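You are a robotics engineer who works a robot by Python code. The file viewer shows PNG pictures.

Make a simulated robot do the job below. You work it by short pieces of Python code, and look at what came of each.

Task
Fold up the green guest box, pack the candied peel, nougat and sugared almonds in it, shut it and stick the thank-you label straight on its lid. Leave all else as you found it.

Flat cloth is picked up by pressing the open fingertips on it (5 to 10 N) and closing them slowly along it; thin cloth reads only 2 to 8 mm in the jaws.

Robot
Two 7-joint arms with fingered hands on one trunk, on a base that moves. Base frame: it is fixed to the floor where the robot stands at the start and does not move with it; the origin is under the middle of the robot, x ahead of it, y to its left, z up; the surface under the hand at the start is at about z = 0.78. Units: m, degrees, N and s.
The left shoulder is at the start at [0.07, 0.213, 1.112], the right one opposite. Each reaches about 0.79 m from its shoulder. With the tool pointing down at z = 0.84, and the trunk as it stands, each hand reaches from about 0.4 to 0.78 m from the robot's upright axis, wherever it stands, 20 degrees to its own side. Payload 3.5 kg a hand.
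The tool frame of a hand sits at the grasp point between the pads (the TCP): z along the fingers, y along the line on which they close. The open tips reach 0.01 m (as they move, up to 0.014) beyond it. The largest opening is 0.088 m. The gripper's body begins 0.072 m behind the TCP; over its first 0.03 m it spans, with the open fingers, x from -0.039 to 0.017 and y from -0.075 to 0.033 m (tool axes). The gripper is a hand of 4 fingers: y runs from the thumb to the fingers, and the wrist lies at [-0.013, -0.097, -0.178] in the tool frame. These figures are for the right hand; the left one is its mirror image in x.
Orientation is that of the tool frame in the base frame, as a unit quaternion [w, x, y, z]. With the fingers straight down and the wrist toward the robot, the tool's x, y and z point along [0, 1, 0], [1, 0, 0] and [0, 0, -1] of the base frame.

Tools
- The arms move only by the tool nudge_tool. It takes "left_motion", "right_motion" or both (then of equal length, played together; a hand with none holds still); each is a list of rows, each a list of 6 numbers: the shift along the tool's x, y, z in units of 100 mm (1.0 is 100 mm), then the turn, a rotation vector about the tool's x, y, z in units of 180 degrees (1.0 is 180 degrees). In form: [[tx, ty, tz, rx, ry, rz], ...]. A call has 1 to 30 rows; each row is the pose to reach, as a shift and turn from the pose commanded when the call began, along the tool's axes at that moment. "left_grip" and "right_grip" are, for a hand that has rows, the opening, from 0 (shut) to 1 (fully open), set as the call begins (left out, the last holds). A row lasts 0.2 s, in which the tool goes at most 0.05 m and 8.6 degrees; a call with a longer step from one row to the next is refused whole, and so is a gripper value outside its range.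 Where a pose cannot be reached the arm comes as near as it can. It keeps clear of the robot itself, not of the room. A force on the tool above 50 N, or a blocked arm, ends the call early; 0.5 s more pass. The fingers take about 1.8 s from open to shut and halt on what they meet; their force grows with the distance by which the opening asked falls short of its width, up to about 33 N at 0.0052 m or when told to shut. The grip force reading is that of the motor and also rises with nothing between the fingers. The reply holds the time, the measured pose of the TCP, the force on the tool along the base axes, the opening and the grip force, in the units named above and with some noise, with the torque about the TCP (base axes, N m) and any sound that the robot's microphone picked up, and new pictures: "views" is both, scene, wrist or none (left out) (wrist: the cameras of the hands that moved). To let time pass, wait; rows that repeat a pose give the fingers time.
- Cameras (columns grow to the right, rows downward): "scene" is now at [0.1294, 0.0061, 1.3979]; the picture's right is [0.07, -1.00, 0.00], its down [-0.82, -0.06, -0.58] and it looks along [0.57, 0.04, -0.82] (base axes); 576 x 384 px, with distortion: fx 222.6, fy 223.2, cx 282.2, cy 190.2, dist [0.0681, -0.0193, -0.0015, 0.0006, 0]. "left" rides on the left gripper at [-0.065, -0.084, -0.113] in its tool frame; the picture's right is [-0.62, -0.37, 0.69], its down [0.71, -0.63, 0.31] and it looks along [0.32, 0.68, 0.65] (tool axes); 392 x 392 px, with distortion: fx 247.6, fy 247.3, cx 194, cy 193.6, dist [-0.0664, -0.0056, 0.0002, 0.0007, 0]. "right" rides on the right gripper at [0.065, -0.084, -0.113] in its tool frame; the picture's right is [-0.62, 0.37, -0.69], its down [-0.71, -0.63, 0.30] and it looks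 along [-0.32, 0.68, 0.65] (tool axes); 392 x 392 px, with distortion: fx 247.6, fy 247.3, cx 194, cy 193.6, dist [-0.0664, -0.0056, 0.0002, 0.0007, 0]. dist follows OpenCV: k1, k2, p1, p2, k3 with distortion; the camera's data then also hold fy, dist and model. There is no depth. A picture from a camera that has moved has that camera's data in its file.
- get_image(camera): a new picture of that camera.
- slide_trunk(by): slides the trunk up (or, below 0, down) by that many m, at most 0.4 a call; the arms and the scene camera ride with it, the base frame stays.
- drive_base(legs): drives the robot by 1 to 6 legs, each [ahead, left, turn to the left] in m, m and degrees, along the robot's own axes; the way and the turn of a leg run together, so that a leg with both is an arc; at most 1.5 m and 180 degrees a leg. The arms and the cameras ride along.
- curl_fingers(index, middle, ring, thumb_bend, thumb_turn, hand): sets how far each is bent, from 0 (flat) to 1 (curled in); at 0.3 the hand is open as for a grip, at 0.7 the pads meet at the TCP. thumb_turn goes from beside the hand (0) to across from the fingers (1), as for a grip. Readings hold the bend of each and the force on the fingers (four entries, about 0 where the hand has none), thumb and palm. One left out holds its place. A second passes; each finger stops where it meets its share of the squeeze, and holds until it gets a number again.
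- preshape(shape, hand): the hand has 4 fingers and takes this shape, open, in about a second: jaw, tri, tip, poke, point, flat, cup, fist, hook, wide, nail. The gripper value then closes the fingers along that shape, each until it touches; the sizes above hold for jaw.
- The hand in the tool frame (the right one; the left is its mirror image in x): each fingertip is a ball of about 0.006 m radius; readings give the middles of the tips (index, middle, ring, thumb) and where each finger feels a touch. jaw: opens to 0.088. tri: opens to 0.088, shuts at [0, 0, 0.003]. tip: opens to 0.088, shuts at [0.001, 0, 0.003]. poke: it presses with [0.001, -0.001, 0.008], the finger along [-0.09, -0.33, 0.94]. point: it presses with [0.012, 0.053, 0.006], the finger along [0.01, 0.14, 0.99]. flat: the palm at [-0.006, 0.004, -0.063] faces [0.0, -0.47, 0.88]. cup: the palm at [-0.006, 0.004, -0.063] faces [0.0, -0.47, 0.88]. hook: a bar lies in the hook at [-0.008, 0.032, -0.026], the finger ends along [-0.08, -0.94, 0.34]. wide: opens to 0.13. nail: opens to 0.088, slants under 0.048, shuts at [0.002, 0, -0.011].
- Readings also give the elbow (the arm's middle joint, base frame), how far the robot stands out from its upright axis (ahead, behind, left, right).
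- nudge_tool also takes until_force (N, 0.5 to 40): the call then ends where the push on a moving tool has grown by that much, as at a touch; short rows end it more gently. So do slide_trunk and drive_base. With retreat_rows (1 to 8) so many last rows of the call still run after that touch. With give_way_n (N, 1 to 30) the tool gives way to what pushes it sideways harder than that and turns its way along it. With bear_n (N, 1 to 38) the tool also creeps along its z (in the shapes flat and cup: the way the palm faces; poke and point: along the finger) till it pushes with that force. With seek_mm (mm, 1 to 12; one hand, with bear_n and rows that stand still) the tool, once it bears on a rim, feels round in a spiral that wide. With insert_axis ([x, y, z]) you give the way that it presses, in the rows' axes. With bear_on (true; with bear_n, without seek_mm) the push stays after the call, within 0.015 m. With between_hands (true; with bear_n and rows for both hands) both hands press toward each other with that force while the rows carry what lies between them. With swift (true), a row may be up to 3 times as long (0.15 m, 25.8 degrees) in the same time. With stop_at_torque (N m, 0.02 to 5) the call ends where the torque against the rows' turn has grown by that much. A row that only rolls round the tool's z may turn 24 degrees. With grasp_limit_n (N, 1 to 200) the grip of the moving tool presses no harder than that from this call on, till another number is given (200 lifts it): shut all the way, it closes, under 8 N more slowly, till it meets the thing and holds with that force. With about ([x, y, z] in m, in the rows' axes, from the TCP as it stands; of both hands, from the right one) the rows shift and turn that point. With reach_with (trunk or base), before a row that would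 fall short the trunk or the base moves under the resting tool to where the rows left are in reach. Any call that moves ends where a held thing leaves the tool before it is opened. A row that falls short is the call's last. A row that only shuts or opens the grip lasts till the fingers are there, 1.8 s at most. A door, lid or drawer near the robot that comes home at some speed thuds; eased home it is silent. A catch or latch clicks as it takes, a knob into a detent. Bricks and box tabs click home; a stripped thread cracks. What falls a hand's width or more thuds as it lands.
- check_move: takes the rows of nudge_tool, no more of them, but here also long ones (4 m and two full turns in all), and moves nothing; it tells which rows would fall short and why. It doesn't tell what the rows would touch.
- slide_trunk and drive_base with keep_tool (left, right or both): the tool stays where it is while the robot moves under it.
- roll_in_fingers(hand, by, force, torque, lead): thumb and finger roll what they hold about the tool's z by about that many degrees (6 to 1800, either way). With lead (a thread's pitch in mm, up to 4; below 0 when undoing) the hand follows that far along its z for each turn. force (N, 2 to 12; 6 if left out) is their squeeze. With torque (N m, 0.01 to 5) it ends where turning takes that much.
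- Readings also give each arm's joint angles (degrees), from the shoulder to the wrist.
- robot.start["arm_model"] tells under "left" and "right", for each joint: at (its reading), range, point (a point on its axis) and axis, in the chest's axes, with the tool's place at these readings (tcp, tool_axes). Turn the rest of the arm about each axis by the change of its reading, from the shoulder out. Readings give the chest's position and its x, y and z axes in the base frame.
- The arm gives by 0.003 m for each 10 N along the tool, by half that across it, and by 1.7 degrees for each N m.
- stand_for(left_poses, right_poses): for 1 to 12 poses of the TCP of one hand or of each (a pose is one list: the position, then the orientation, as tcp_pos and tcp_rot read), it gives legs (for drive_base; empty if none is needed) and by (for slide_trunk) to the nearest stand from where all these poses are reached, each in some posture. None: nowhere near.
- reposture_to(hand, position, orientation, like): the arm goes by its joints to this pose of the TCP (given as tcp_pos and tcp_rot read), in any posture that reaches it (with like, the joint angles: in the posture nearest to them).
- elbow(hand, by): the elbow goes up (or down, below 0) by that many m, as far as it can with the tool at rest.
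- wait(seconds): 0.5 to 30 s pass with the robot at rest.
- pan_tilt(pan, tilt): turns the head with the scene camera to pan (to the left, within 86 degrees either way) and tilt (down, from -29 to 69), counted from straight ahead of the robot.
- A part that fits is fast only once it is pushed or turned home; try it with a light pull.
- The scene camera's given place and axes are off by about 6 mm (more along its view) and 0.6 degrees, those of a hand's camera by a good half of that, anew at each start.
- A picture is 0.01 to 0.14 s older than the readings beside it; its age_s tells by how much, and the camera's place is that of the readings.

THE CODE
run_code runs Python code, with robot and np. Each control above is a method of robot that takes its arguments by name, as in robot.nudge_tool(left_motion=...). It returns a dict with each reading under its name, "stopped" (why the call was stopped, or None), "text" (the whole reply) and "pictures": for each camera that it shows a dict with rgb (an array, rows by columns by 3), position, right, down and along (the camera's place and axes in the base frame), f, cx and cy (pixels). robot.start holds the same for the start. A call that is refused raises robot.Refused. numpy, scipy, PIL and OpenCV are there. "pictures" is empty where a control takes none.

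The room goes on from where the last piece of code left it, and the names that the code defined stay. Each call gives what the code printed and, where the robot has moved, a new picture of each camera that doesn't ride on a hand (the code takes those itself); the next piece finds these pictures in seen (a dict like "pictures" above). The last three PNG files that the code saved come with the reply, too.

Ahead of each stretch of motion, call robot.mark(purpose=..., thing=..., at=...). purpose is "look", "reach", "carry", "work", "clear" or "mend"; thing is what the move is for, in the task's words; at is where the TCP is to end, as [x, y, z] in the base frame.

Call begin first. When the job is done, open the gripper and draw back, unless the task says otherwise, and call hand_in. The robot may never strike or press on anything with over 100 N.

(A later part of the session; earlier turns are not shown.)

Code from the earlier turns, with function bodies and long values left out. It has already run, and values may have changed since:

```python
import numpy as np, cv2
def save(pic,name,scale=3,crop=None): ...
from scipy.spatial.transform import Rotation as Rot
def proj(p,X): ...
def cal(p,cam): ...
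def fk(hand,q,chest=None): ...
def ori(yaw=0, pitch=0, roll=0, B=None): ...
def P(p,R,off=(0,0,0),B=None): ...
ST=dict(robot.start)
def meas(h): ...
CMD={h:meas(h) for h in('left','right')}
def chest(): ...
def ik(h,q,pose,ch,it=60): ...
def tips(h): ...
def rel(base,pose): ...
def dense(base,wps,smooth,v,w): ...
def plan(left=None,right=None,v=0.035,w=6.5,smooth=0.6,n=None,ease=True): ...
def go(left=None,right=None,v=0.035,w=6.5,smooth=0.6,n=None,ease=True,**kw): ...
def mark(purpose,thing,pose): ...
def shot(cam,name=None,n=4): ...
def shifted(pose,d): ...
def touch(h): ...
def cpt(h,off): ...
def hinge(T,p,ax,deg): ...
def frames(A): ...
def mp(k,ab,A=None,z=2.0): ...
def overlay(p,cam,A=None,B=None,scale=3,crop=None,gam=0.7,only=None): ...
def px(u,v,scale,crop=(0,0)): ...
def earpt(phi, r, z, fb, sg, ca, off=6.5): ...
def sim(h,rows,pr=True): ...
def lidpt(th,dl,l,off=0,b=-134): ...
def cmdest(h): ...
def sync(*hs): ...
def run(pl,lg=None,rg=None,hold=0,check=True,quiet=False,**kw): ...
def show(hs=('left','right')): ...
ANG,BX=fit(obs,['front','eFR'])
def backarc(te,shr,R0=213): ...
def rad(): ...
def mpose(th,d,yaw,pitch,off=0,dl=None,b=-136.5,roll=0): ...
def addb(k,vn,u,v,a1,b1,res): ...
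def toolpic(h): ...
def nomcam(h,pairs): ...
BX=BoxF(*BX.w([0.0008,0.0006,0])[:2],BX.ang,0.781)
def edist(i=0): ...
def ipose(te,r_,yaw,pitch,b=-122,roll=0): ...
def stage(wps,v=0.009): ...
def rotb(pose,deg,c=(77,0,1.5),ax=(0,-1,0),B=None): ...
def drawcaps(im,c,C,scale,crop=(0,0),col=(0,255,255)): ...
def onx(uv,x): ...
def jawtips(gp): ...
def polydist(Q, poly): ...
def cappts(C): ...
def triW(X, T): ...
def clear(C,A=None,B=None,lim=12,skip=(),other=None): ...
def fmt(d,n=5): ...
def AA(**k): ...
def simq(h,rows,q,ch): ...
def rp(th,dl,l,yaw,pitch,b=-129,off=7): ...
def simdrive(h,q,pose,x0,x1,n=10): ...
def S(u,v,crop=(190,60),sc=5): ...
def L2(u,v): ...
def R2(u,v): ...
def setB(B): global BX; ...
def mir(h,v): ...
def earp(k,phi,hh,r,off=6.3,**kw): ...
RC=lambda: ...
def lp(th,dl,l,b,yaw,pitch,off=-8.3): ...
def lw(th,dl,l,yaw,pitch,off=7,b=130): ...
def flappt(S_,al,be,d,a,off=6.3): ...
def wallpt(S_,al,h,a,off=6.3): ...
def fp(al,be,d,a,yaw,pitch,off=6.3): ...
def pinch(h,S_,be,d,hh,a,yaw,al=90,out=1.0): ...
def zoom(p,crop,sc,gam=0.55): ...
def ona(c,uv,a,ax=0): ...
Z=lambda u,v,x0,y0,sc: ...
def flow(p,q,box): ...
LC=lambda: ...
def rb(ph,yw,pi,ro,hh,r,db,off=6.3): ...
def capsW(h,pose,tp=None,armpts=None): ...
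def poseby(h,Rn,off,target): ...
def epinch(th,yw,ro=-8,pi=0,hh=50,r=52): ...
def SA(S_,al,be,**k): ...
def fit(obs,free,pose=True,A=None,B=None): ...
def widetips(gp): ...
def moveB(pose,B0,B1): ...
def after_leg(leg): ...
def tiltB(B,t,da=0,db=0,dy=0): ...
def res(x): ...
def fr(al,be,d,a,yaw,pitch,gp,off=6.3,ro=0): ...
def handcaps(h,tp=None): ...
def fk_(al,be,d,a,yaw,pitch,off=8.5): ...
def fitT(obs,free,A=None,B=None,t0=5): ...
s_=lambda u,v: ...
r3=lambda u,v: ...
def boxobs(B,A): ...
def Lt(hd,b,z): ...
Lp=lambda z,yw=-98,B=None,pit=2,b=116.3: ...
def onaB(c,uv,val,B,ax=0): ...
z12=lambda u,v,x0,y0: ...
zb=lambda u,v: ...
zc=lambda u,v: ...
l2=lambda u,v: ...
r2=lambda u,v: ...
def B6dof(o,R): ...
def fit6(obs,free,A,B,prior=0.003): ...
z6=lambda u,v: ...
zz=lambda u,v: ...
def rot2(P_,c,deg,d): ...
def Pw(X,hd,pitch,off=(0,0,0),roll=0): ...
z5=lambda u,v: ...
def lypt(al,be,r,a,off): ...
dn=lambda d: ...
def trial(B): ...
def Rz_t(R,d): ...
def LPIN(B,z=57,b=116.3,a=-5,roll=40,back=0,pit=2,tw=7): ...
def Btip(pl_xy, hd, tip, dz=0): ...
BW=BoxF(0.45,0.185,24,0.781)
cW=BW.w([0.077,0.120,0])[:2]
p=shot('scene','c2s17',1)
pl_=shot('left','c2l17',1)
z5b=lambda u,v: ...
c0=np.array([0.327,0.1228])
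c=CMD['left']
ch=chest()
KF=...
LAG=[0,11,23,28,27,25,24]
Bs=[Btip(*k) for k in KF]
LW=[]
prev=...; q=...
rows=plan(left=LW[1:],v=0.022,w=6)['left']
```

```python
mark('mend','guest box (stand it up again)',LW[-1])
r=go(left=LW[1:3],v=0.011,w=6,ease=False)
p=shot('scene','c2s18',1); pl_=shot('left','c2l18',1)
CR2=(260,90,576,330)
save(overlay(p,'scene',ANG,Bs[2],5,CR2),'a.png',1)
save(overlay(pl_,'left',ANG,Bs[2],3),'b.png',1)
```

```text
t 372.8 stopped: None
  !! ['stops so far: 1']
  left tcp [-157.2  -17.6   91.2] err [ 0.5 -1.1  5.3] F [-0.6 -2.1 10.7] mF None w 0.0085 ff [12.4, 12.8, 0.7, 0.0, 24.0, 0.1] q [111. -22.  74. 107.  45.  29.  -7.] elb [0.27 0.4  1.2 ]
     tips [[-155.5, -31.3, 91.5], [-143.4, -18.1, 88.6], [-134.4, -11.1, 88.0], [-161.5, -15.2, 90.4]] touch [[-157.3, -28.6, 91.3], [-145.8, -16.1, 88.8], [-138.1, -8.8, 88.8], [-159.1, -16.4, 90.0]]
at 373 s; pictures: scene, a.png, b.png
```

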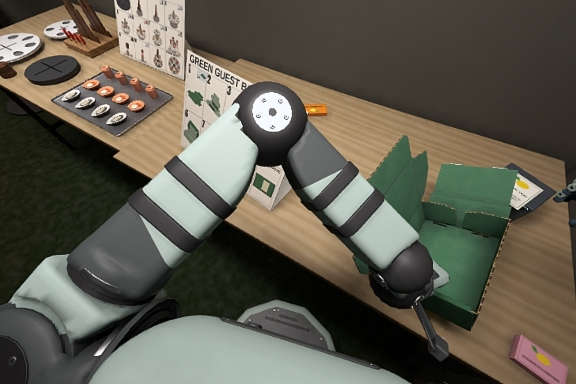

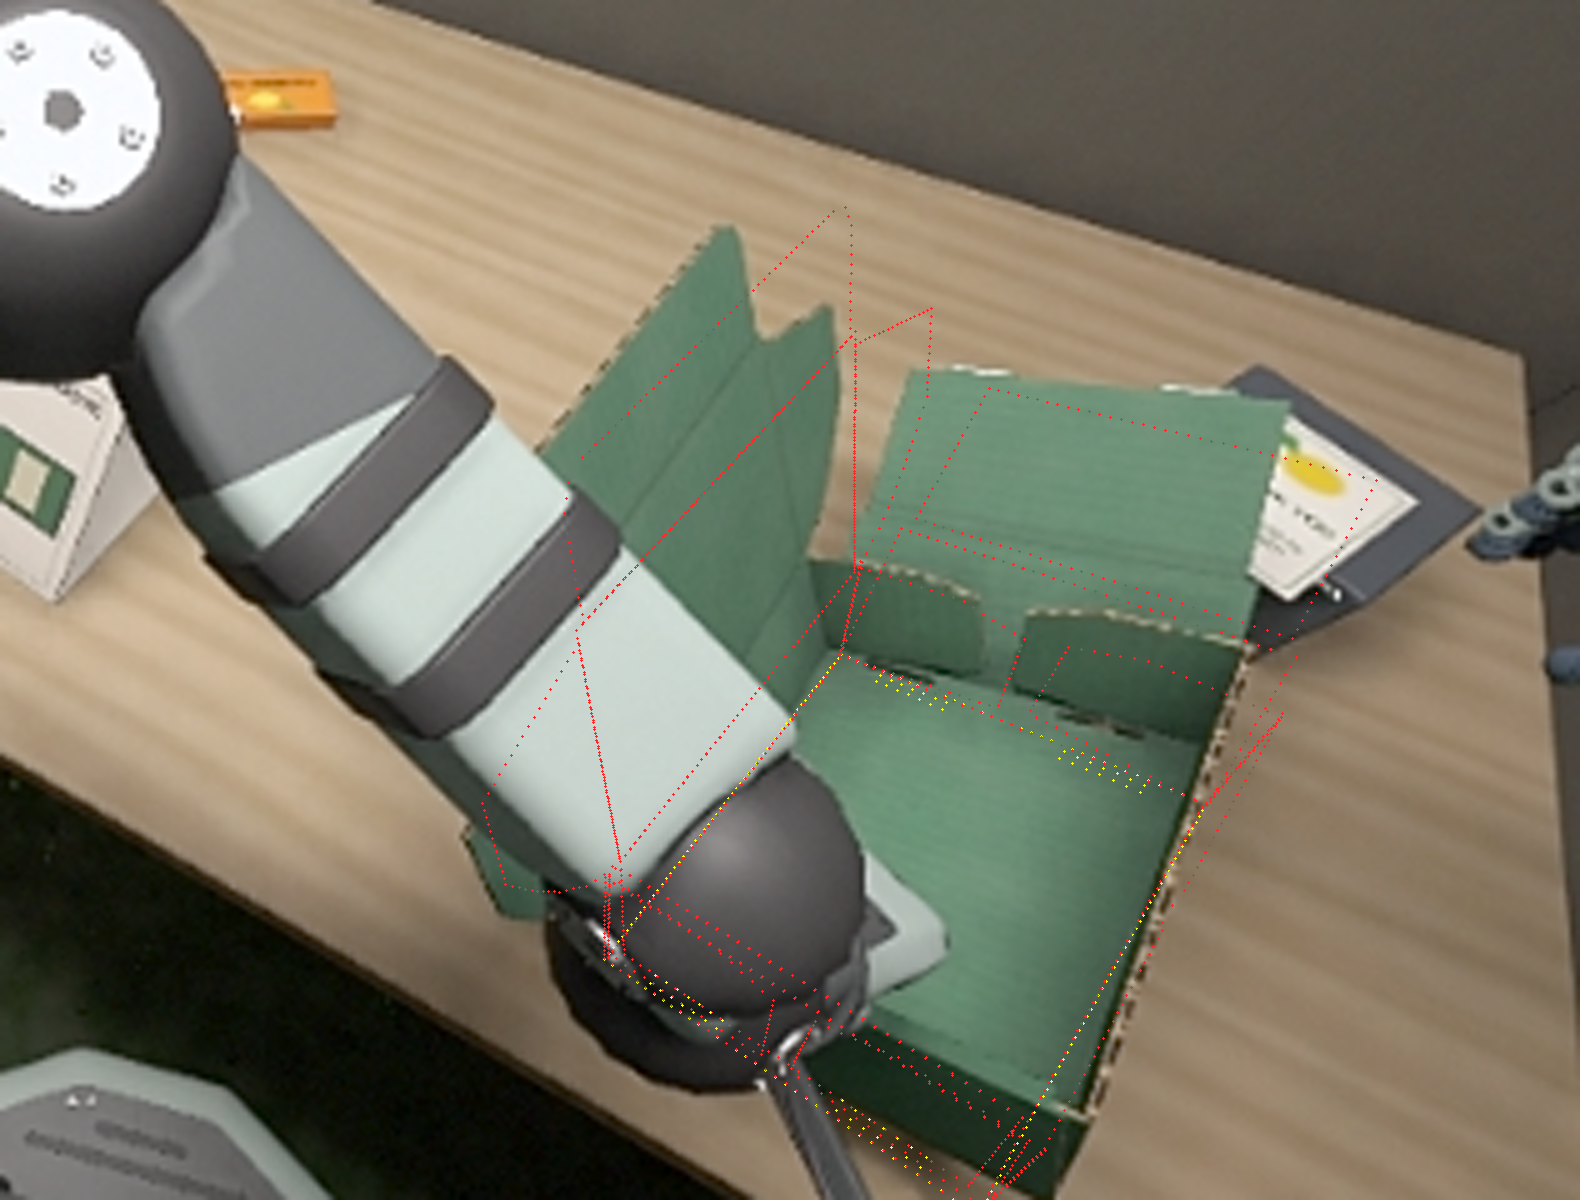

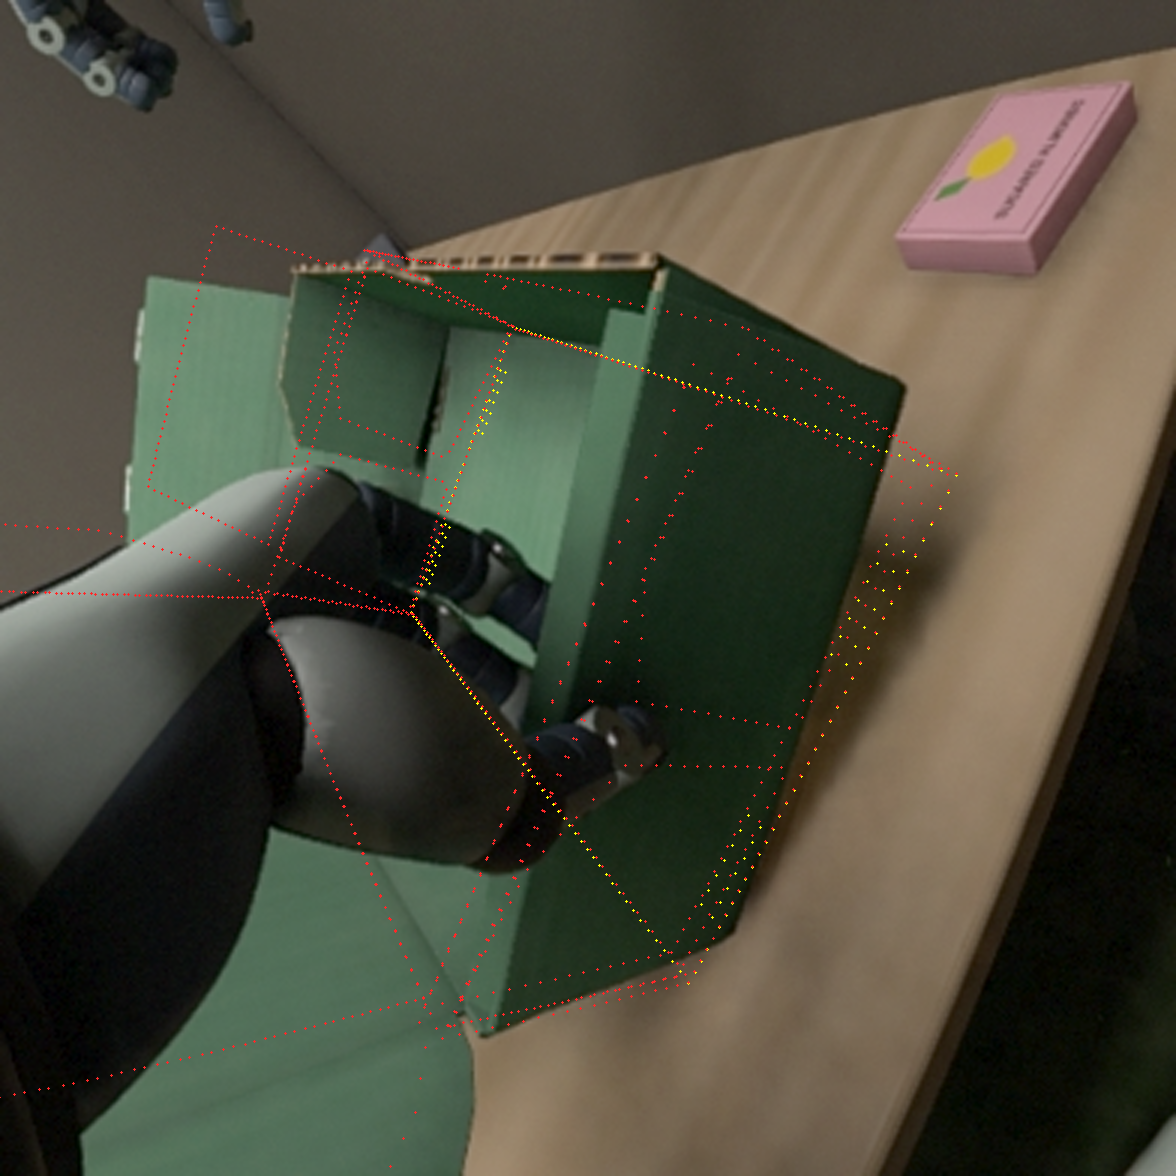

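```python
z5c=lambda u,v:((u+.5)/5-.5+260,(v+.5)/5-.5+90)
obs=[(p,'scene','front',(-155,-117.5,1),z5c(1250,645)),(p,'scene','front',(-155,117.5,1),z5c(1093,1118)),(p,'scene','back',(156,-117.5,1),z5c(815,559)),(p,'scene','base',(75,-116,2.6),z5c(832,650)),
(p,'scene','wingR',(274,-179),z5c(829,302)),(p,'scene','lid',(305,-109),z5c(760,337)),(p,'scene','s2R',(-70.5,-281),z5c(1289,403)),(p,'scene','s2R',(70.5,-281),z5c(911,370)),
(pl_,'left','front',(-155,117.5,0),r3(660,254)),(pl_,'left','front',(-155,-117.5,0),r3(293,267)),(pl_,'left','base',(-77.5,120.5,0.5),r3(905,386)),(pl_,'left','base',(78,121,0.5),r3(733,933)),
(pl_,'left','sideL',(-77.5,198,1.3),r3(656,297)),(pl_,'left','sideL',(77.5,198,0),r3(488,1038)),(pl_,'left','s2R',(-70.5,-281),r3(148,277))]
A13,B13=fit6(obs,['front','back','lid','sideR'],ANG,Bs[2])
hd13=np.degrees(np.arctan2(-B13.R[0,1],B13.R[1,1])); tp13=np.degrees(np.arccos(B13.R[2,2])); print(hd13,tp13)
for k,ab in (('base',(77,120)),('base',(77,-120)),('base',(-77,120))): print(k,ab,B13.w(mp(k,ab,A13)/1000).round(4))
print((B13.b(tips('left'))*1000).round(1),(B13.R.T@meas('left')[1]).round(2),(B13.R.T@CMD['left'][1]).round(2), ST['left_ft_torque'])
c0=B13.w([0.077,0.12,0.0015])[:2]
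KF=[(c0,hd13,tp13,0),(c0+[0.010,0.022],74,22,0.0),(c0+[0.036,0.066],64,10,0.0),(c0+[0.07,0.115],52,0,0.0),(c0+[0.11,0.168],38,0,0),(cW,22,0,-0.0005)]
LAG=[0,-3,-2,1,3,4]
Bs=[Btip(*k) for k in KF]; c=CMD['left']; cm=(meas('left')[0]-[0,0,0.001],c[1])
LW=[]
for B,lg_ in zip(Bs,LAG):
    po=moveB(cm,Bs[0],B); LW.append((po[0],Rot.from_rotvec(B.R[:,1]*np.radians(lg_)).as_matrix()@po[1]))
q=np.array(ST['left_joint angles']); prev=c
for B,po in list(zip(Bs,LW))[1:]:
    f,T=dense(prev,[po],0,0.02,4)
    for s_i in np.linspace(0,T,5)[1:]: q,e=ik('left',q,f(s_i),ch)
    prev=po; pts=fk('left',q,ch)[2]
    print(np.round(po[0],3),round(e,4),np.round(q),fmt(clear(capsW('left',po,None,pts),ANG,B,lim=15,skip=('sideL','s1L','s2L','eFL','eBL')),3),'|',fmt(boxobs(B,ANG),3))
rows=plan(left=LW[1:],v=0.022,w=6)['left']; print(len(rows),(Bs[-1].R.T@LW[-1][1]).round(2))
print(robot.check_move(left_motion=[list(rel(c,x)) for x in rows])['text'])
```

```text
fit {'front': 85.3, 'back': 89.3, 'lid': -6.4, 'sideR': 48.8} o [0.4325 0.0246 0.8169] res [0.7 1.3 1.5 1.  0.6 0.8 0.3 0.2 0.8 0.1 0.5 2.  0.  1.5 0.4]
80.07891538772199 29.62608986133032
base (77, 120) [[0.326  0.1122 0.7806]]
base (77, -120) [[0.5624 0.0709 0.7805]]
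base (-77, 120) [[ 0.3029 -0.0197  0.8567]]
[[ -2.4 111.7  62.6]
 [ 14.7 111.2  68.9]
 [ 24.7 109.1  74. ]
 [  5.3 126.8  65.8]] [[ 0.89 -0.35  0.29]
 [-0.37 -0.93 -0.01]
 [ 0.28 -0.1  -0.96]] [[ 0.89 -0.35  0.3 ]
 [-0.36 -0.93 -0.  ]
 [ 0.28 -0.11 -0.95]] [0.14, -0.06, 0.01]
[0.323 0.095 0.866] 0.0 [104. -22.  80. 102.  58.  26. -21.]  | 
[0.335 0.127 0.856] 0.0002 [109. -22.  75. 103.  54.  21. -32.]  | 
[0.352 0.173 0.845] 0.0 [124. -22.  59. 109.  32.  16. -41.]  | 
[0.38  0.239 0.845] 0.0002 [134. -21.  32. 111.  -9.   9. -59.]  | 
[0.406 0.302 0.844] 0.0 [131. -21.  11. 104. -36.  -5. -77.]  | 
15 [[ 0.91 -0.35  0.23]
 [-0.36 -0.93 -0.  ]
 [ 0.22 -0.08 -0.97]]
every row is in reach
left fingertips at the last pose, as now bent (base frame): [[0.404, 0.288, 0.843], [0.419, 0.295, 0.848], [0.429, 0.297, 0.852], [0.405, 0.306, 0.846]]
at 373 s; pictures: scene
```

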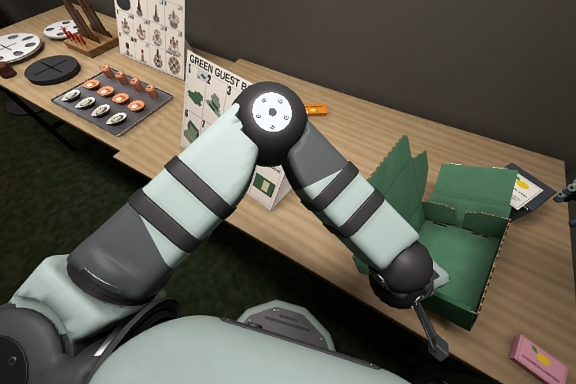

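```python
KF=[(c0,hd13,tp13,0),(c0+[0.010,0.022],76,22,0.0),(c0+[0.036,0.066],68,10,0.0),(c0+[0.066,0.118],58,0,0.0),(c0+[0.10,0.172],46,0,0),(np.array([0.460,0.337]),34,0,-0.0005)]
Bs=[Btip(*k) for k in KF]; LW=[]
for B,lg_ in zip(Bs,LAG):
    po=moveB(cm,Bs[0],B); LW.append((po[0],Rot.from_rotvec(B.R[:,1]*np.radians(lg_)).as_matrix()@po[1]))
print(np.round(LW[-1][0],3))
mark('mend','guest box (stand it up again)',LW[-1])
r=go(left=LW[1:],v=0.022,w=6)
p=shot('scene','c2s19',1); pl_=shot('left','c2l19',1)
save(overlay(p,'scene',ANG,BW,5,CR2),'a.png',1)
save(overlay(pl_,'left',ANG,BW,3),'b.png',1)
```

```text
[0.401 0.3   0.844]
t 376.3 stopped: None
  !! ['stops so far: 1']
  left tcp [ 26.1 124.8  65.3] err [0.4 0.2 1.8] F [-1.   0.   1.3] mF None w 0.0072 ff [8.7, 12.2, 3.2, 0.1, 24.1, 0.0] q [108.  14.  61. 110.  30.   4. -93.] elb [0.25 0.59 1.19]
     tips [[20.2, 115.8, 61.6], [35.4, 115.6, 66.2], [46.0, 112.8, 72.2], [29.9, 130.3, 64.7]] touch [[19.0, 119.0, 60.9], [35.7, 119.1, 65.3], [45.0, 116.8, 72.3], [28.7, 127.1, 65.1]]
at 376 s; pictures: scene, a.png, b.png
```

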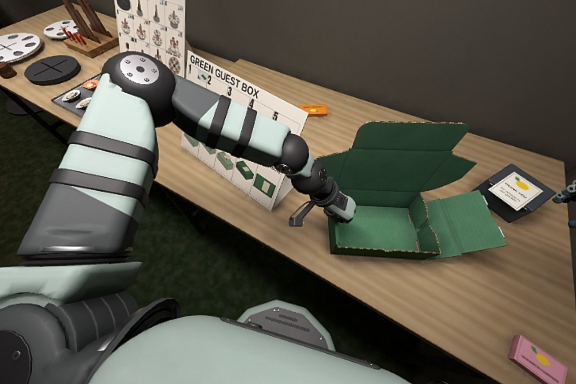

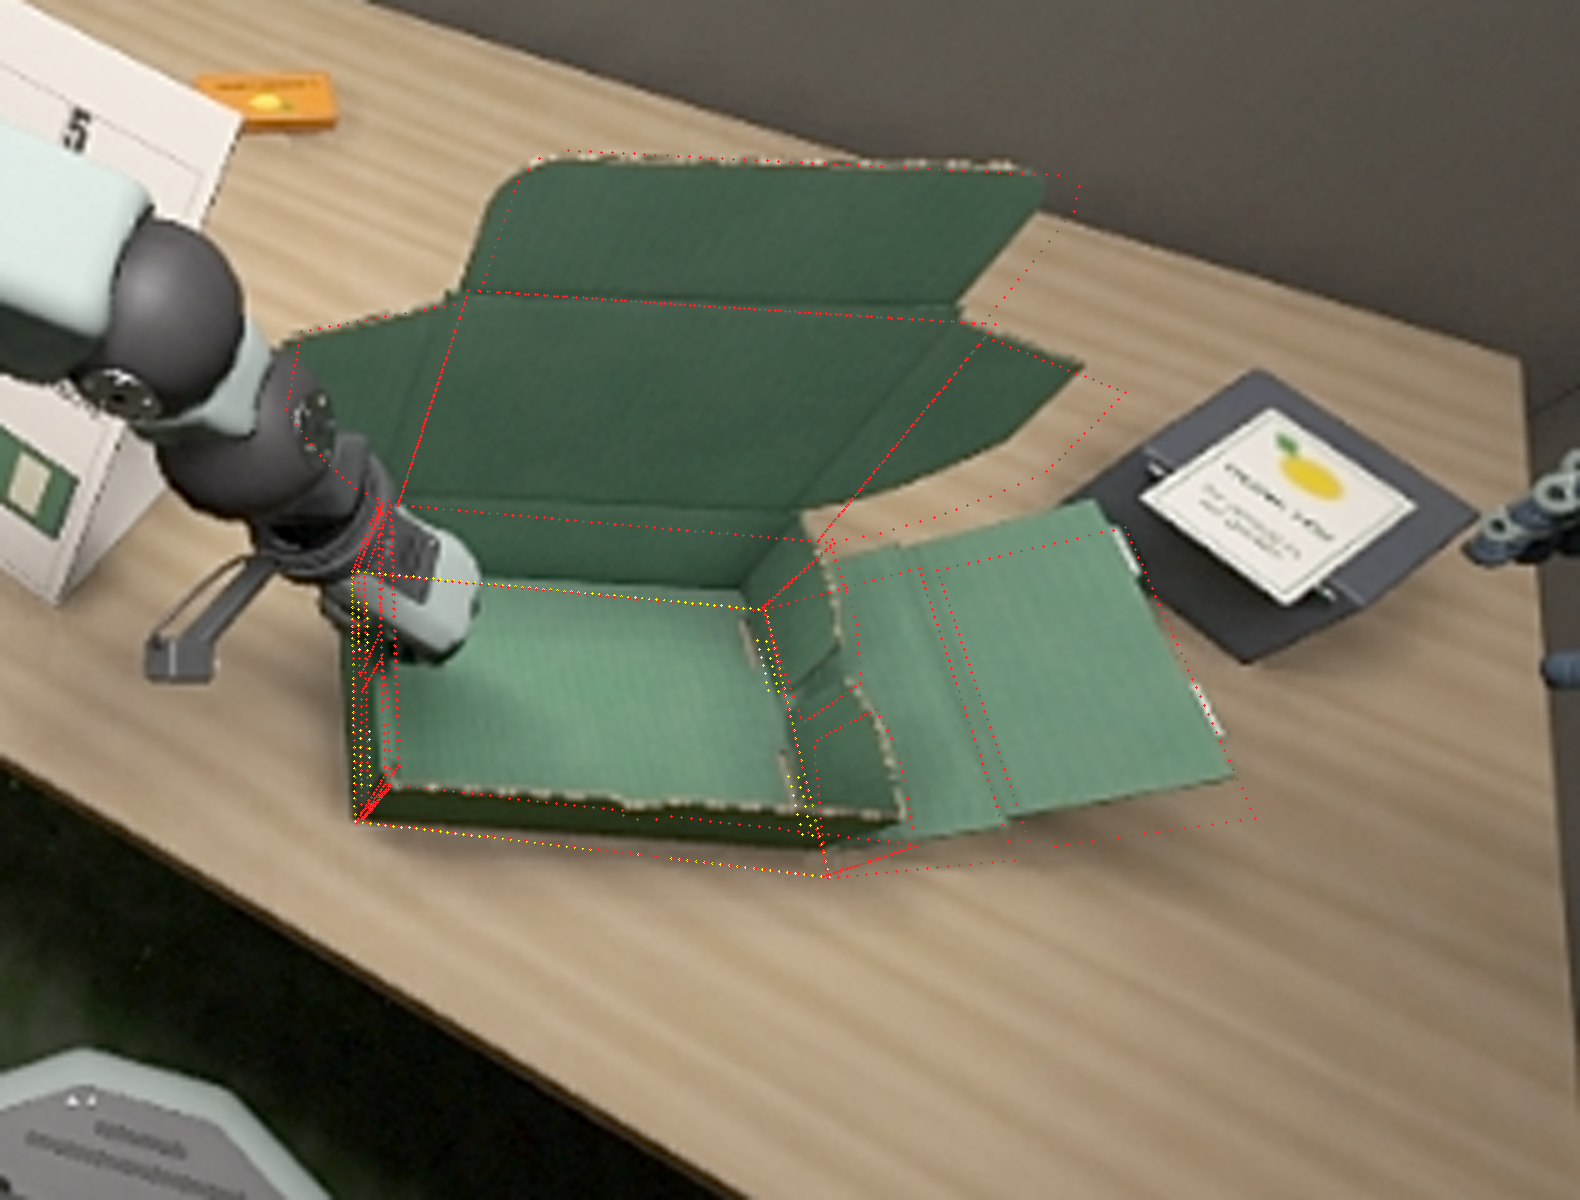

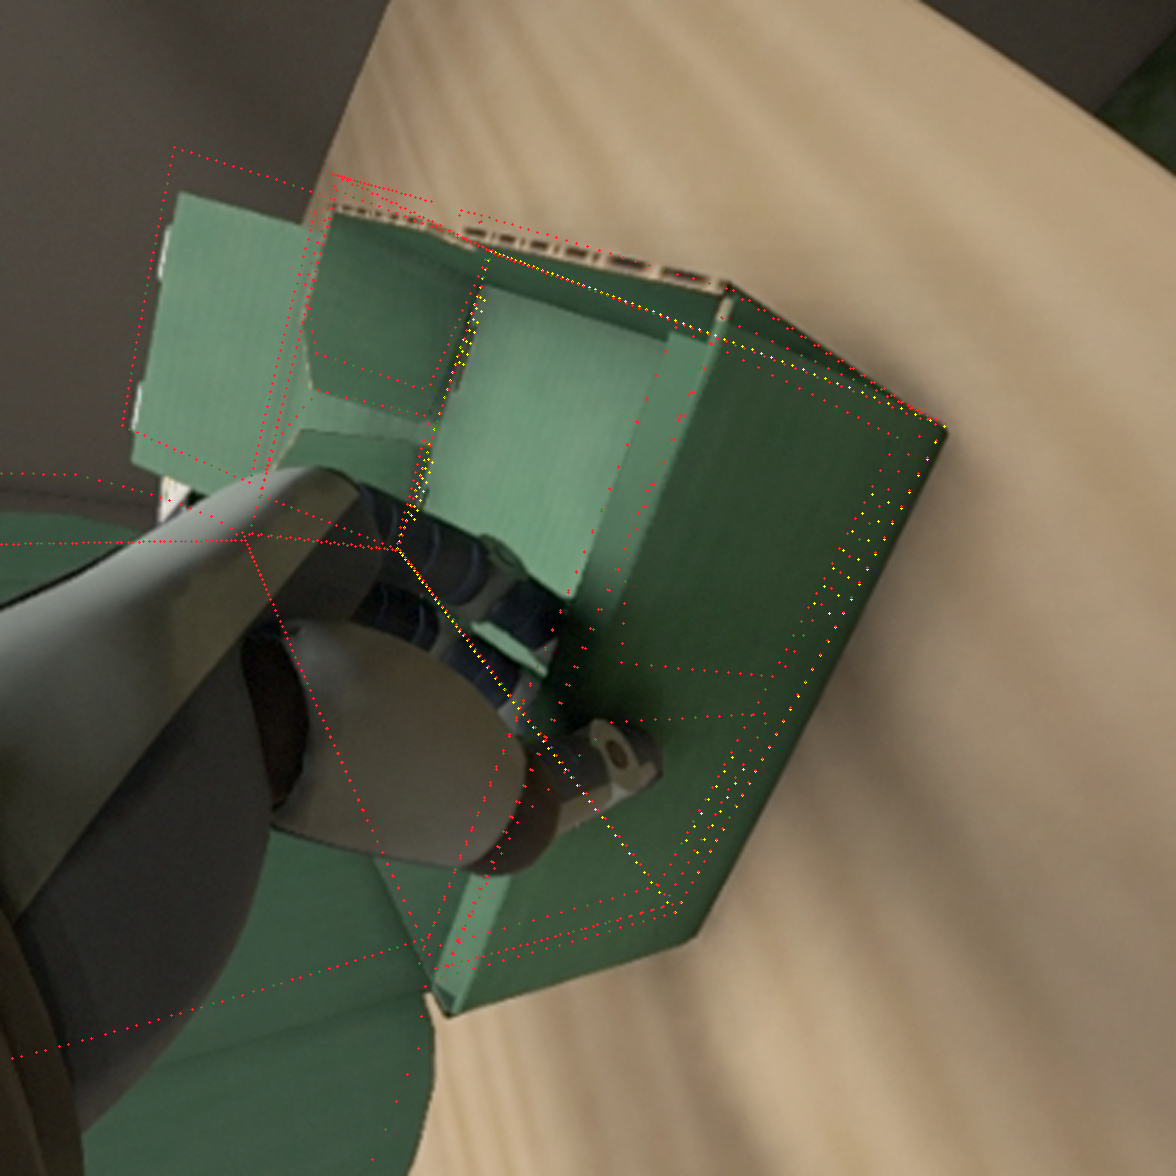

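```python
obs=[(p,'scene','front',(-155,-117.5,1),z5c(903,815)),(p,'scene','front',(-155,117.5,1),z5c(388,784)),(p,'scene','base',(-77,120,0),z5c(354,822)),(p,'scene','back',(156,-117.5,1),z5c(803,512)),(p,'scene','base',(75,-116,2.6),z5c(742,592)),
(p,'scene','wingR',(274,-179),z5c(1085,366)),(p,'scene','lid',(305,-109),z5c(962,307)),(p,'scene','lid',(305,109),z5c(447,291)),(p,'scene','s2R',(-70.5,-281),z5c(1235,776)),(p,'scene','s2R',(70.5,-281),z5c(1094,498)),
(pl_,'left','front',(-155,117.5,0),r3(729,283)),(pl_,'left','front',(-155,-117.5,0),r3(333,207)),(pl_,'left','base',(-77.5,120.5,0.5),r3(948,432)),(pl_,'left','base',(78,121,0.5),r3(696,937)),
(pl_,'left','sideL',(-77.5,198,1.3),r3(722,325)),(pl_,'left','sideL',(77.5,198,0),r3(451,1017)),(pl_,'left','s2R',(-70.5,-281),r3(180,191)),(pl_,'left','s2R',(70.5,-281),r3(131,461)),(pl_,'left','base',(-75,-116,2.6),r3(485,284))]
A14,B14=fit(obs,['front','back','lid','sideR','sideL'],True,ANG,BW)
setB(B14); ANG.update({k:float(A14[k]) for k in ('front','back','lid','sideR')}); print(BX.o,BX.ang)
show(['left']); print((BX.R.T@CMD['left'][1]).round(2))
c=cal(pl_,'left'); print('cam',(BX.b(np.array(c['position']))*1000).round())
save(np.hstack([zoom(pl_,(205,85,265,135),14,0.55),zoom(pl_,(125,300,185,350),14,0.55)]),'a.png',1)
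```

```text
fit {'front': 86.0, 'back': 86.1, 'lid': -0.7, 'sideR': 46.5, 'sideL': 90.7} dpose [7.2 4.8 3. ] res [1.2 0.1 0.4 0.8 0.7 1.  0.6 0.1 0.7 0.6 0.4 2.7 0.8 1.5 0.5 2.  0.5 0.3
 0.6]
[0.45463487 0.19236107 0.781     ] 26.974193961324932
t 376.3 stopped: None
  !! ['stops so far: 1']
  left tcp [  1.5 120.1  65.3] err [0.4 0.2 1.8] F [-1.  -0.   1.3] mF None w 0.0072 ff [8.7, 12.2, 3.2, 0.1, 24.1, 0.0] q [108.  14.  61. 110.  30.   4. -93.] elb [0.25 0.59 1.19]
     tips [[-3.6, 110.8, 61.6], [11.6, 111.7, 66.2], [22.2, 109.6, 72.2], [4.9, 125.9, 64.7]] touch [[-5.1, 113.8, 60.9], [11.5, 115.2, 65.3], [21.0, 113.6, 72.3], [3.9, 122.6, 65.1]]
[[ 0.94 -0.24  0.23]
 [-0.25 -0.97  0.03]
 [ 0.22 -0.08 -0.97]]
cam [-68. 211. 167.]
at 376 s; pictures: a.png
```

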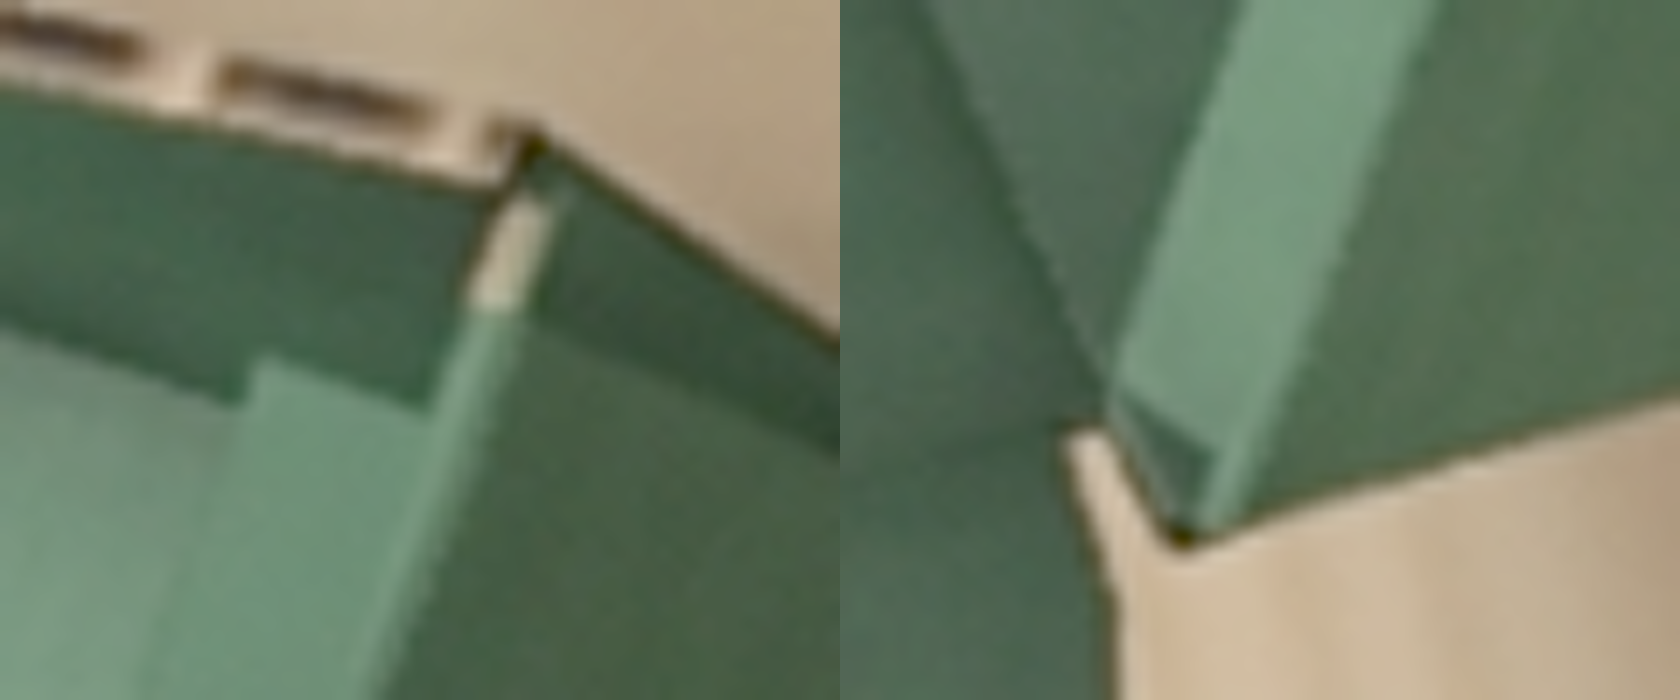

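```python
z14=lambda u,v,x0,y0:((u+.5)/14-.5+x0,(v+.5)/14-.5+y0)
for nm,uv,a in (('inner back corner',z14(1120-840,380,125,300),73.5),('strip/wall back',z14(1218-840,452,125,300),73.5),('wall cyl end',z14(1212-840,530,125,300),77.5)):
    print(nm,onaB(c,uv,a,BX).round(1))
for nm,uv,z in (('inner front corner',z14(262,355,205,85),80.8),('strip/wall front',z14(432,413,205,85),80.8),('wall cyl end',z14(497,312,205,85),80.5),('front wall top outer',z14(530,125,205,85),79.5)):
    print(nm,onaB(c,uv,z,BX,2).round(1))
```

```text
inner back corner [ 73.5 113.3  83.1]
strip/wall back [ 73.5 118.5  80.1]
wall cyl end [ 77.5 119.8  79.9]
inner front corner [-74.3 109.7  80.8]
strip/wall front [-74.2 119.2  80.8]
wall cyl end [-78.  120.1  80.5]
front wall top outer [-84.3 117.2  79.5]
at 376 s; pictures: none, as the robot has not moved
```

```python
ANG.update(s1L=62,s2L=119,sideL=90)
LG=P([14,117.5,51],ori(-96,2,2)); ol=sim('left',plan(left=[LG])['left']); CLg=capsW('left',LG,jawtips(0.08),ol[-1][2])
print(fmt(clear(CLg,ANG,BX,lim=20),9))
T0=widetips(0)
for yw,pit,aa in ((60,10,-52),(75,10,-54),(88,10,-56),(80,20,-56)):
    RP_=P([aa,113,90],ori(yw,pit),T0[0]); RH_=shifted(RP_,[0,0,14])
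    via=P([-70,-60,175],ori(yw*0.6,12))
    rows=plan(right=[via,shifted(RH_,[-3,-15,22]),RH_],v=0.045)['right']; o=sim('right',rows+[RP_])
    print(yw,pit,len(rows),min(oo[2][3:6,1].min() for oo in o).round(3),fmt(clear(capsW('right',RP_,T0,o[-1][2]),ANG,BX,lim=12,other=CLg),8))
    print('    path',[fmt(clear(capsW('right',po,T0,oo[2]),ANG,BX,lim=15,other=CLg),1) for po,oo in zip(rows,o)][::2])
```

```text
left sim: maxerr 0.0002 minmargin 36 elbow y range 0.594 0.611 end q [101.  19.  62. 103.  25.  -3. -90.]
s2L/idx3:-2 s2L/mid3:-1 sideL/th3:-0 s2L/ring3:1 sideL/th2:2 sideL/th1:2 s1L/th1:2 eBL/idx3:2 eBL/th3:2
right sim: maxerr 0.0003 minmargin 5 elbow y range -0.061 0.069 end q [135.   9.  -5. 134. -44.   7. -84.]
60 10 10 -0.153 s1L/idx3:-0 s2L/idx3:1 other palm/ring1:1 s2L/mid3:2 s1L/mid3:3 sideL/idx3:6 s2L/th3:6 eFL/idx3:7
    path ['', '', '', '', 'other palm/ring2:15']
right sim: maxerr 0.0000 minmargin 8 elbow y range -0.064 0.074 end q [133.   9.  -5. 127. -45.  -8. -89.]
75 10 13 -0.158 s1L/idx3:-0 s1L/mid3:0 s2L/mid3:1 s2L/idx3:1 other palm/ring1:4 s2L/ring3:5 s1L/ring3:5 sideL/idx3:6
    path ['', '', '', '', '', '', 'other palm/ring1:6']
right sim: maxerr 0.0000 minmargin 8 elbow y range -0.065 0.085 end q [131.   7.  -4. 120. -47. -20. -93.]
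88 10 15 -0.16 s1L/mid3:-1 s1L/idx3:-0 s2L/mid3:0 s2L/idx3:1 s1L/ring3:2 s2L/ring3:3 sideL/mid3:6 s2L/th3:6
    path ['', '', '', '', '', '', 'other palm/ring3:29', 'other palm/ring1:10']
right sim: maxerr 0.0000 minmargin 8 elbow y range -0.064 0.037 end q [127.  17.  -5. 122. -50. -17. -97.]
80 20 14 -0.159 s1L/idx3:-0 s1L/mid3:-0 s2L/mid3:0 s2L/idx3:1 s1L/ring3:4 s2L/ring3:4 s2L/th3:5 sideL/idx3:6
    path ['', '', '', '', '', '', 'other palm/ring3:15']
at 376 s; pictures: none, as the robot has not moved
```

```python
RP_=P([-56,113,90],ori(84,18),T0[0]); RH_=shifted(RP_,[0,0,13]); via=P([-70,-60,175],ori(52,14))
rows=plan(right=[via,shifted(RH_,[-3,-15,22]),RH_],v=0.045)['right']
c=CMD['left']; pll=[c]+plan(left=[LG],n=4,ease=False)['left']
mark('reach','guest box left inner flap (press its tabs home)',RH_)
r=run({'left':pll,'right':rows[:5]},lg=0.16,rg=0.0,quiet=True); assert not r['stopped']; print(ST['left_finger forces'],ST['left_grip_width'])
r=run({'left':[LG]*len(rows[5:]),'right':rows[5:]},lg=0,grasp_limit_n=8)
p=shot('scene','c2s20',1); pl_=shot('left','c2l20',1); pr_=shot('right','c2r20',1)
def drawtips(im,pic,cam,h,sc,x0=0,y0=0):
    for u,v in proj(cal(pic,cam),tips(h)): cv2.circle(im,(int((u-x0+.5)*sc),int((v-y0+.5)*sc)),4,(0,255,255),-1)
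    return im
save(drawtips(overlay(pl_,'left',ANG,BX,3),pl_,'left','right',3),'a.png',1)
save(drawtips(overlay(pr_,'right',ANG,BX,3),pr_,'right','left',3),'b.png',1)
```

```text
[0.0, 0.8, 0.6, 0.0, 0.7, 0.0] 0.0165
t 380.9 stopped: None
  !! ['stops so far: 1']
  left tcp [ 13.7 117.   51.6] err [-0.3 -0.5  0.6] F [-0.1 -0.2  0.4] mF None w 0.0118 ff [2.2, 2.2, 0.4, 0.1, 5.0, 0.1] q [100.  19.  63. 104.  26.  -3. -90.] elb [0.25 0.61 1.15]
     tips [[7.5, 106.1, 49.7], [22.5, 106.3, 49.1], [35.0, 105.4, 53.5], [14.1, 124.0, 50.3]] touch [[7.5, 110.5, 50.5], [21.7, 110.5, 48.9], [35.3, 110.4, 53.8], [14.1, 119.3, 50.3]]
  right tcp [-52.7 103.7 104.8] err [-1.  -2.1  0.8] F [ 0.3  0.3 -0.7] mF None w 0.0001 ff [0.0, 0.1, 0.1, 0.1, 0.0, 0.0] q [129.   4. -15. 121. -65. -18. -92.] elb [0.36 0.1  1.28]
     tips [[-58.2, 108.1, 102.8], [-42.6, 103.8, 103.0], [-28.8, 104.1, 105.8], [-53.0, 100.9, 101.5]] touch None
at 381 s; pictures: scene, a.png, b.png
```

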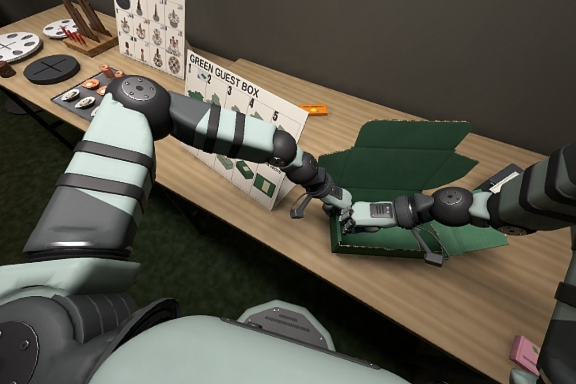

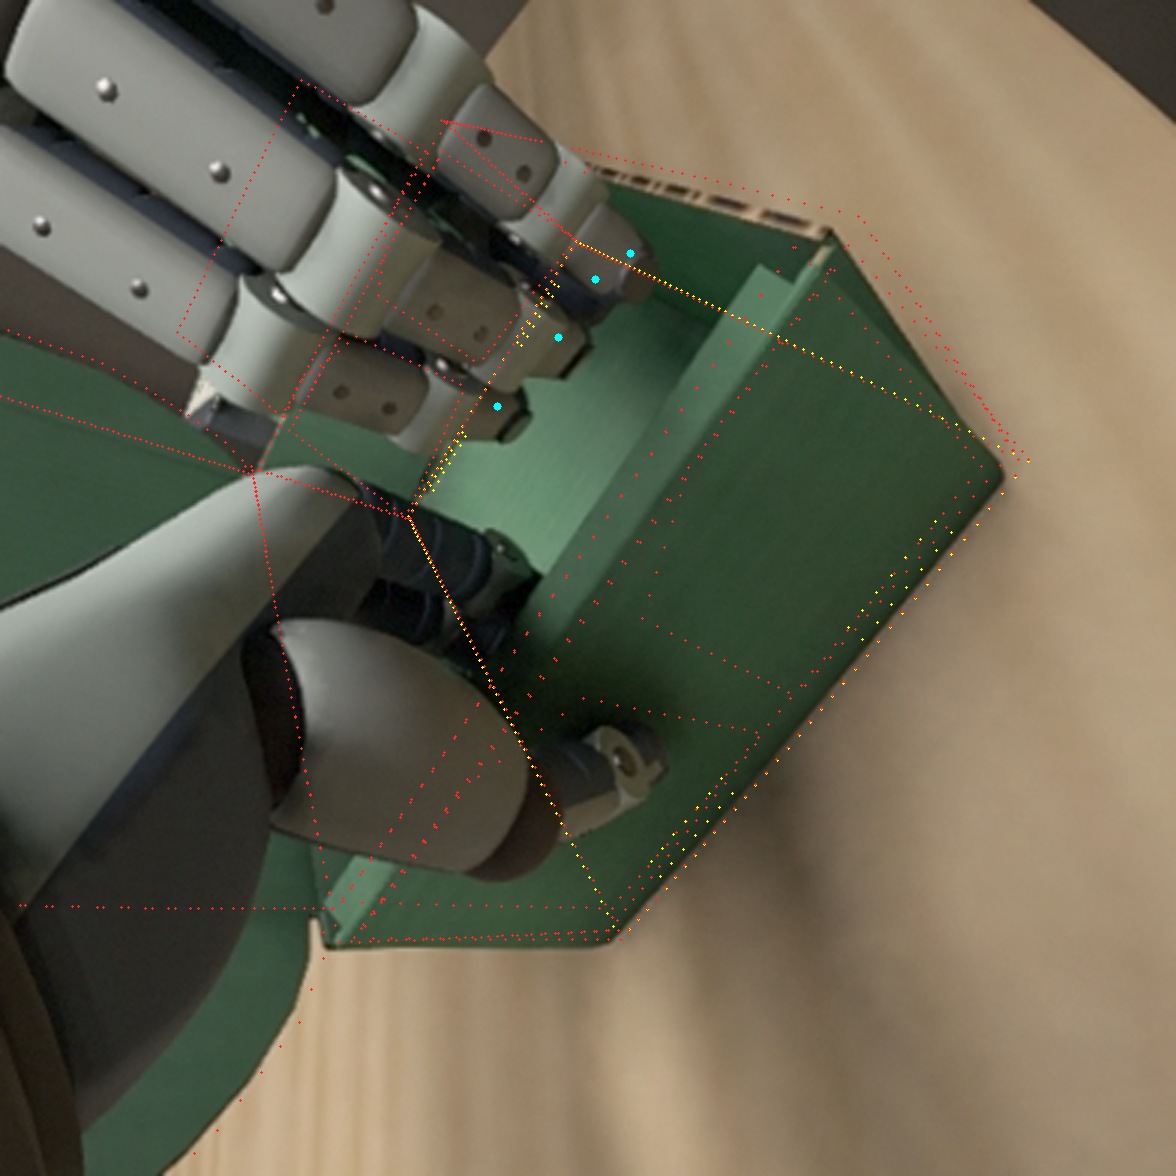

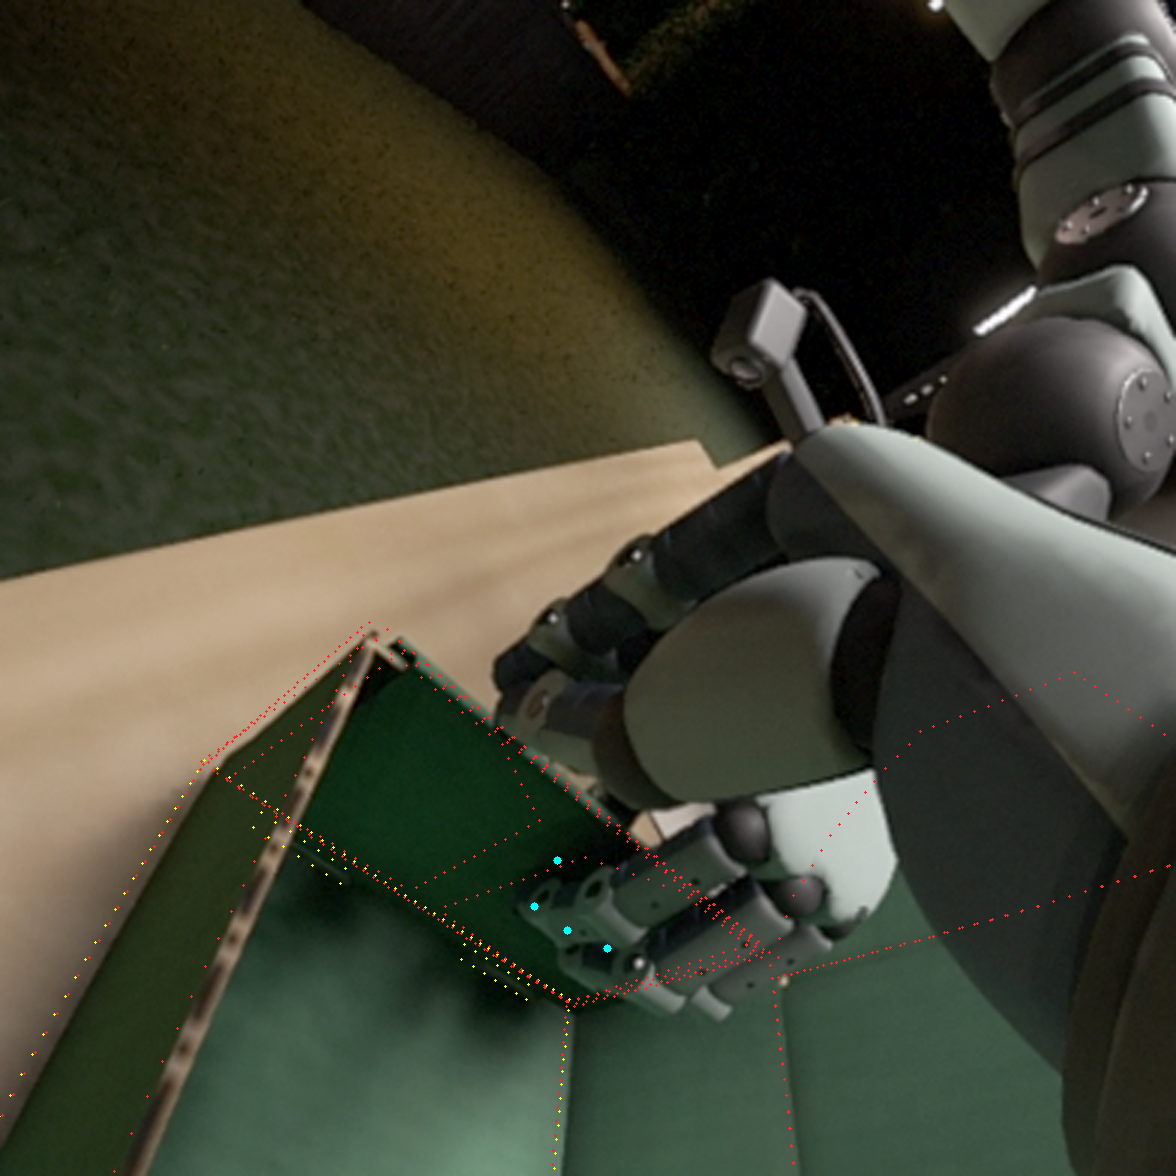

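```python
pr_=shot('right','c2r21',3); pl_=shot('left','c2l21',1)
obs=[(pl_,'left','front',(-155,117.5,0),r3(831,229)),(pl_,'left','base',(-77.5,120.5,0.5),r3(1004,474)),(pl_,'left','base',(78,121,0.5),r3(611,944)),
(pl_,'left','sideL',(-77.5,198,1.3),r3(822,268)),(pl_,'left','sideL',(77.5,198,0),r3(333,947)),(pl_,'left','lid',(156,109,2),r3(314,917)),
(pr_,'right','front',(-155,117.5,1.3),r3(373,633)),(pr_,'right','base',(-78,119,0),r3(217,770)),(pr_,'right','sideL',(-77.5,198,1.3),r3(400,638)),(pr_,'right','lid',(156,109,2),r3(784,982))]
A15,B15=fit(obs,['front','back','sideL'],True)
setB(B15); ANG.update({k:float(A15[k]) for k in ('front','back','sideL')})
save(overlay(pr_,'right',ANG,BX,10,(60,240,200,350),gam=0.4,only=('base','s2L')),'a.png',1)
save(zoom(pr_,(60,240,200,350),10,0.4),'b.png',1)
print((BX.b(tips('right'))*1000).round(1),(BX.b(tips('left'))*1000).round(1),touch('left'),ST['right_fingertips'])
c=cal(pr_,'right'); print('cam',(BX.b(np.array(c['position']))*1000).round())
```

```text
fit {'front': 85.9, 'back': 85.3, 'sideL': 90.2} dpose [ 4.5 -2.  -0. ] res [2.9 2.7 1.6 0.5 3.5 1.7 2.1 3.7 2.9 3.5]
[[-62.8 110.1 102.8]
 [-47.2 105.8 103. ]
 [-33.4 106.1 105.8]
 [-57.6 102.9 101.5]] [[  2.9 108.1  49.7]
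 [ 17.9 108.4  49.1]
 [ 30.4 107.5  53.5]
 [  9.5 126.   50.3]] [[2.9, 112.6, 50.5], [17.1, 112.6, 48.9], [30.7, 112.5, 53.8], [9.5, 121.3, 50.3]] [[0.0059, 0.003, 0.0031], [-0.0101, 0.0005, 0.002], [-0.0238, 0.0029, -0.0002], [0.0, -0.0037, 0.0023]]
cam [-129.   -3.  186.]
at 381 s; pictures: a.png, b.png
```

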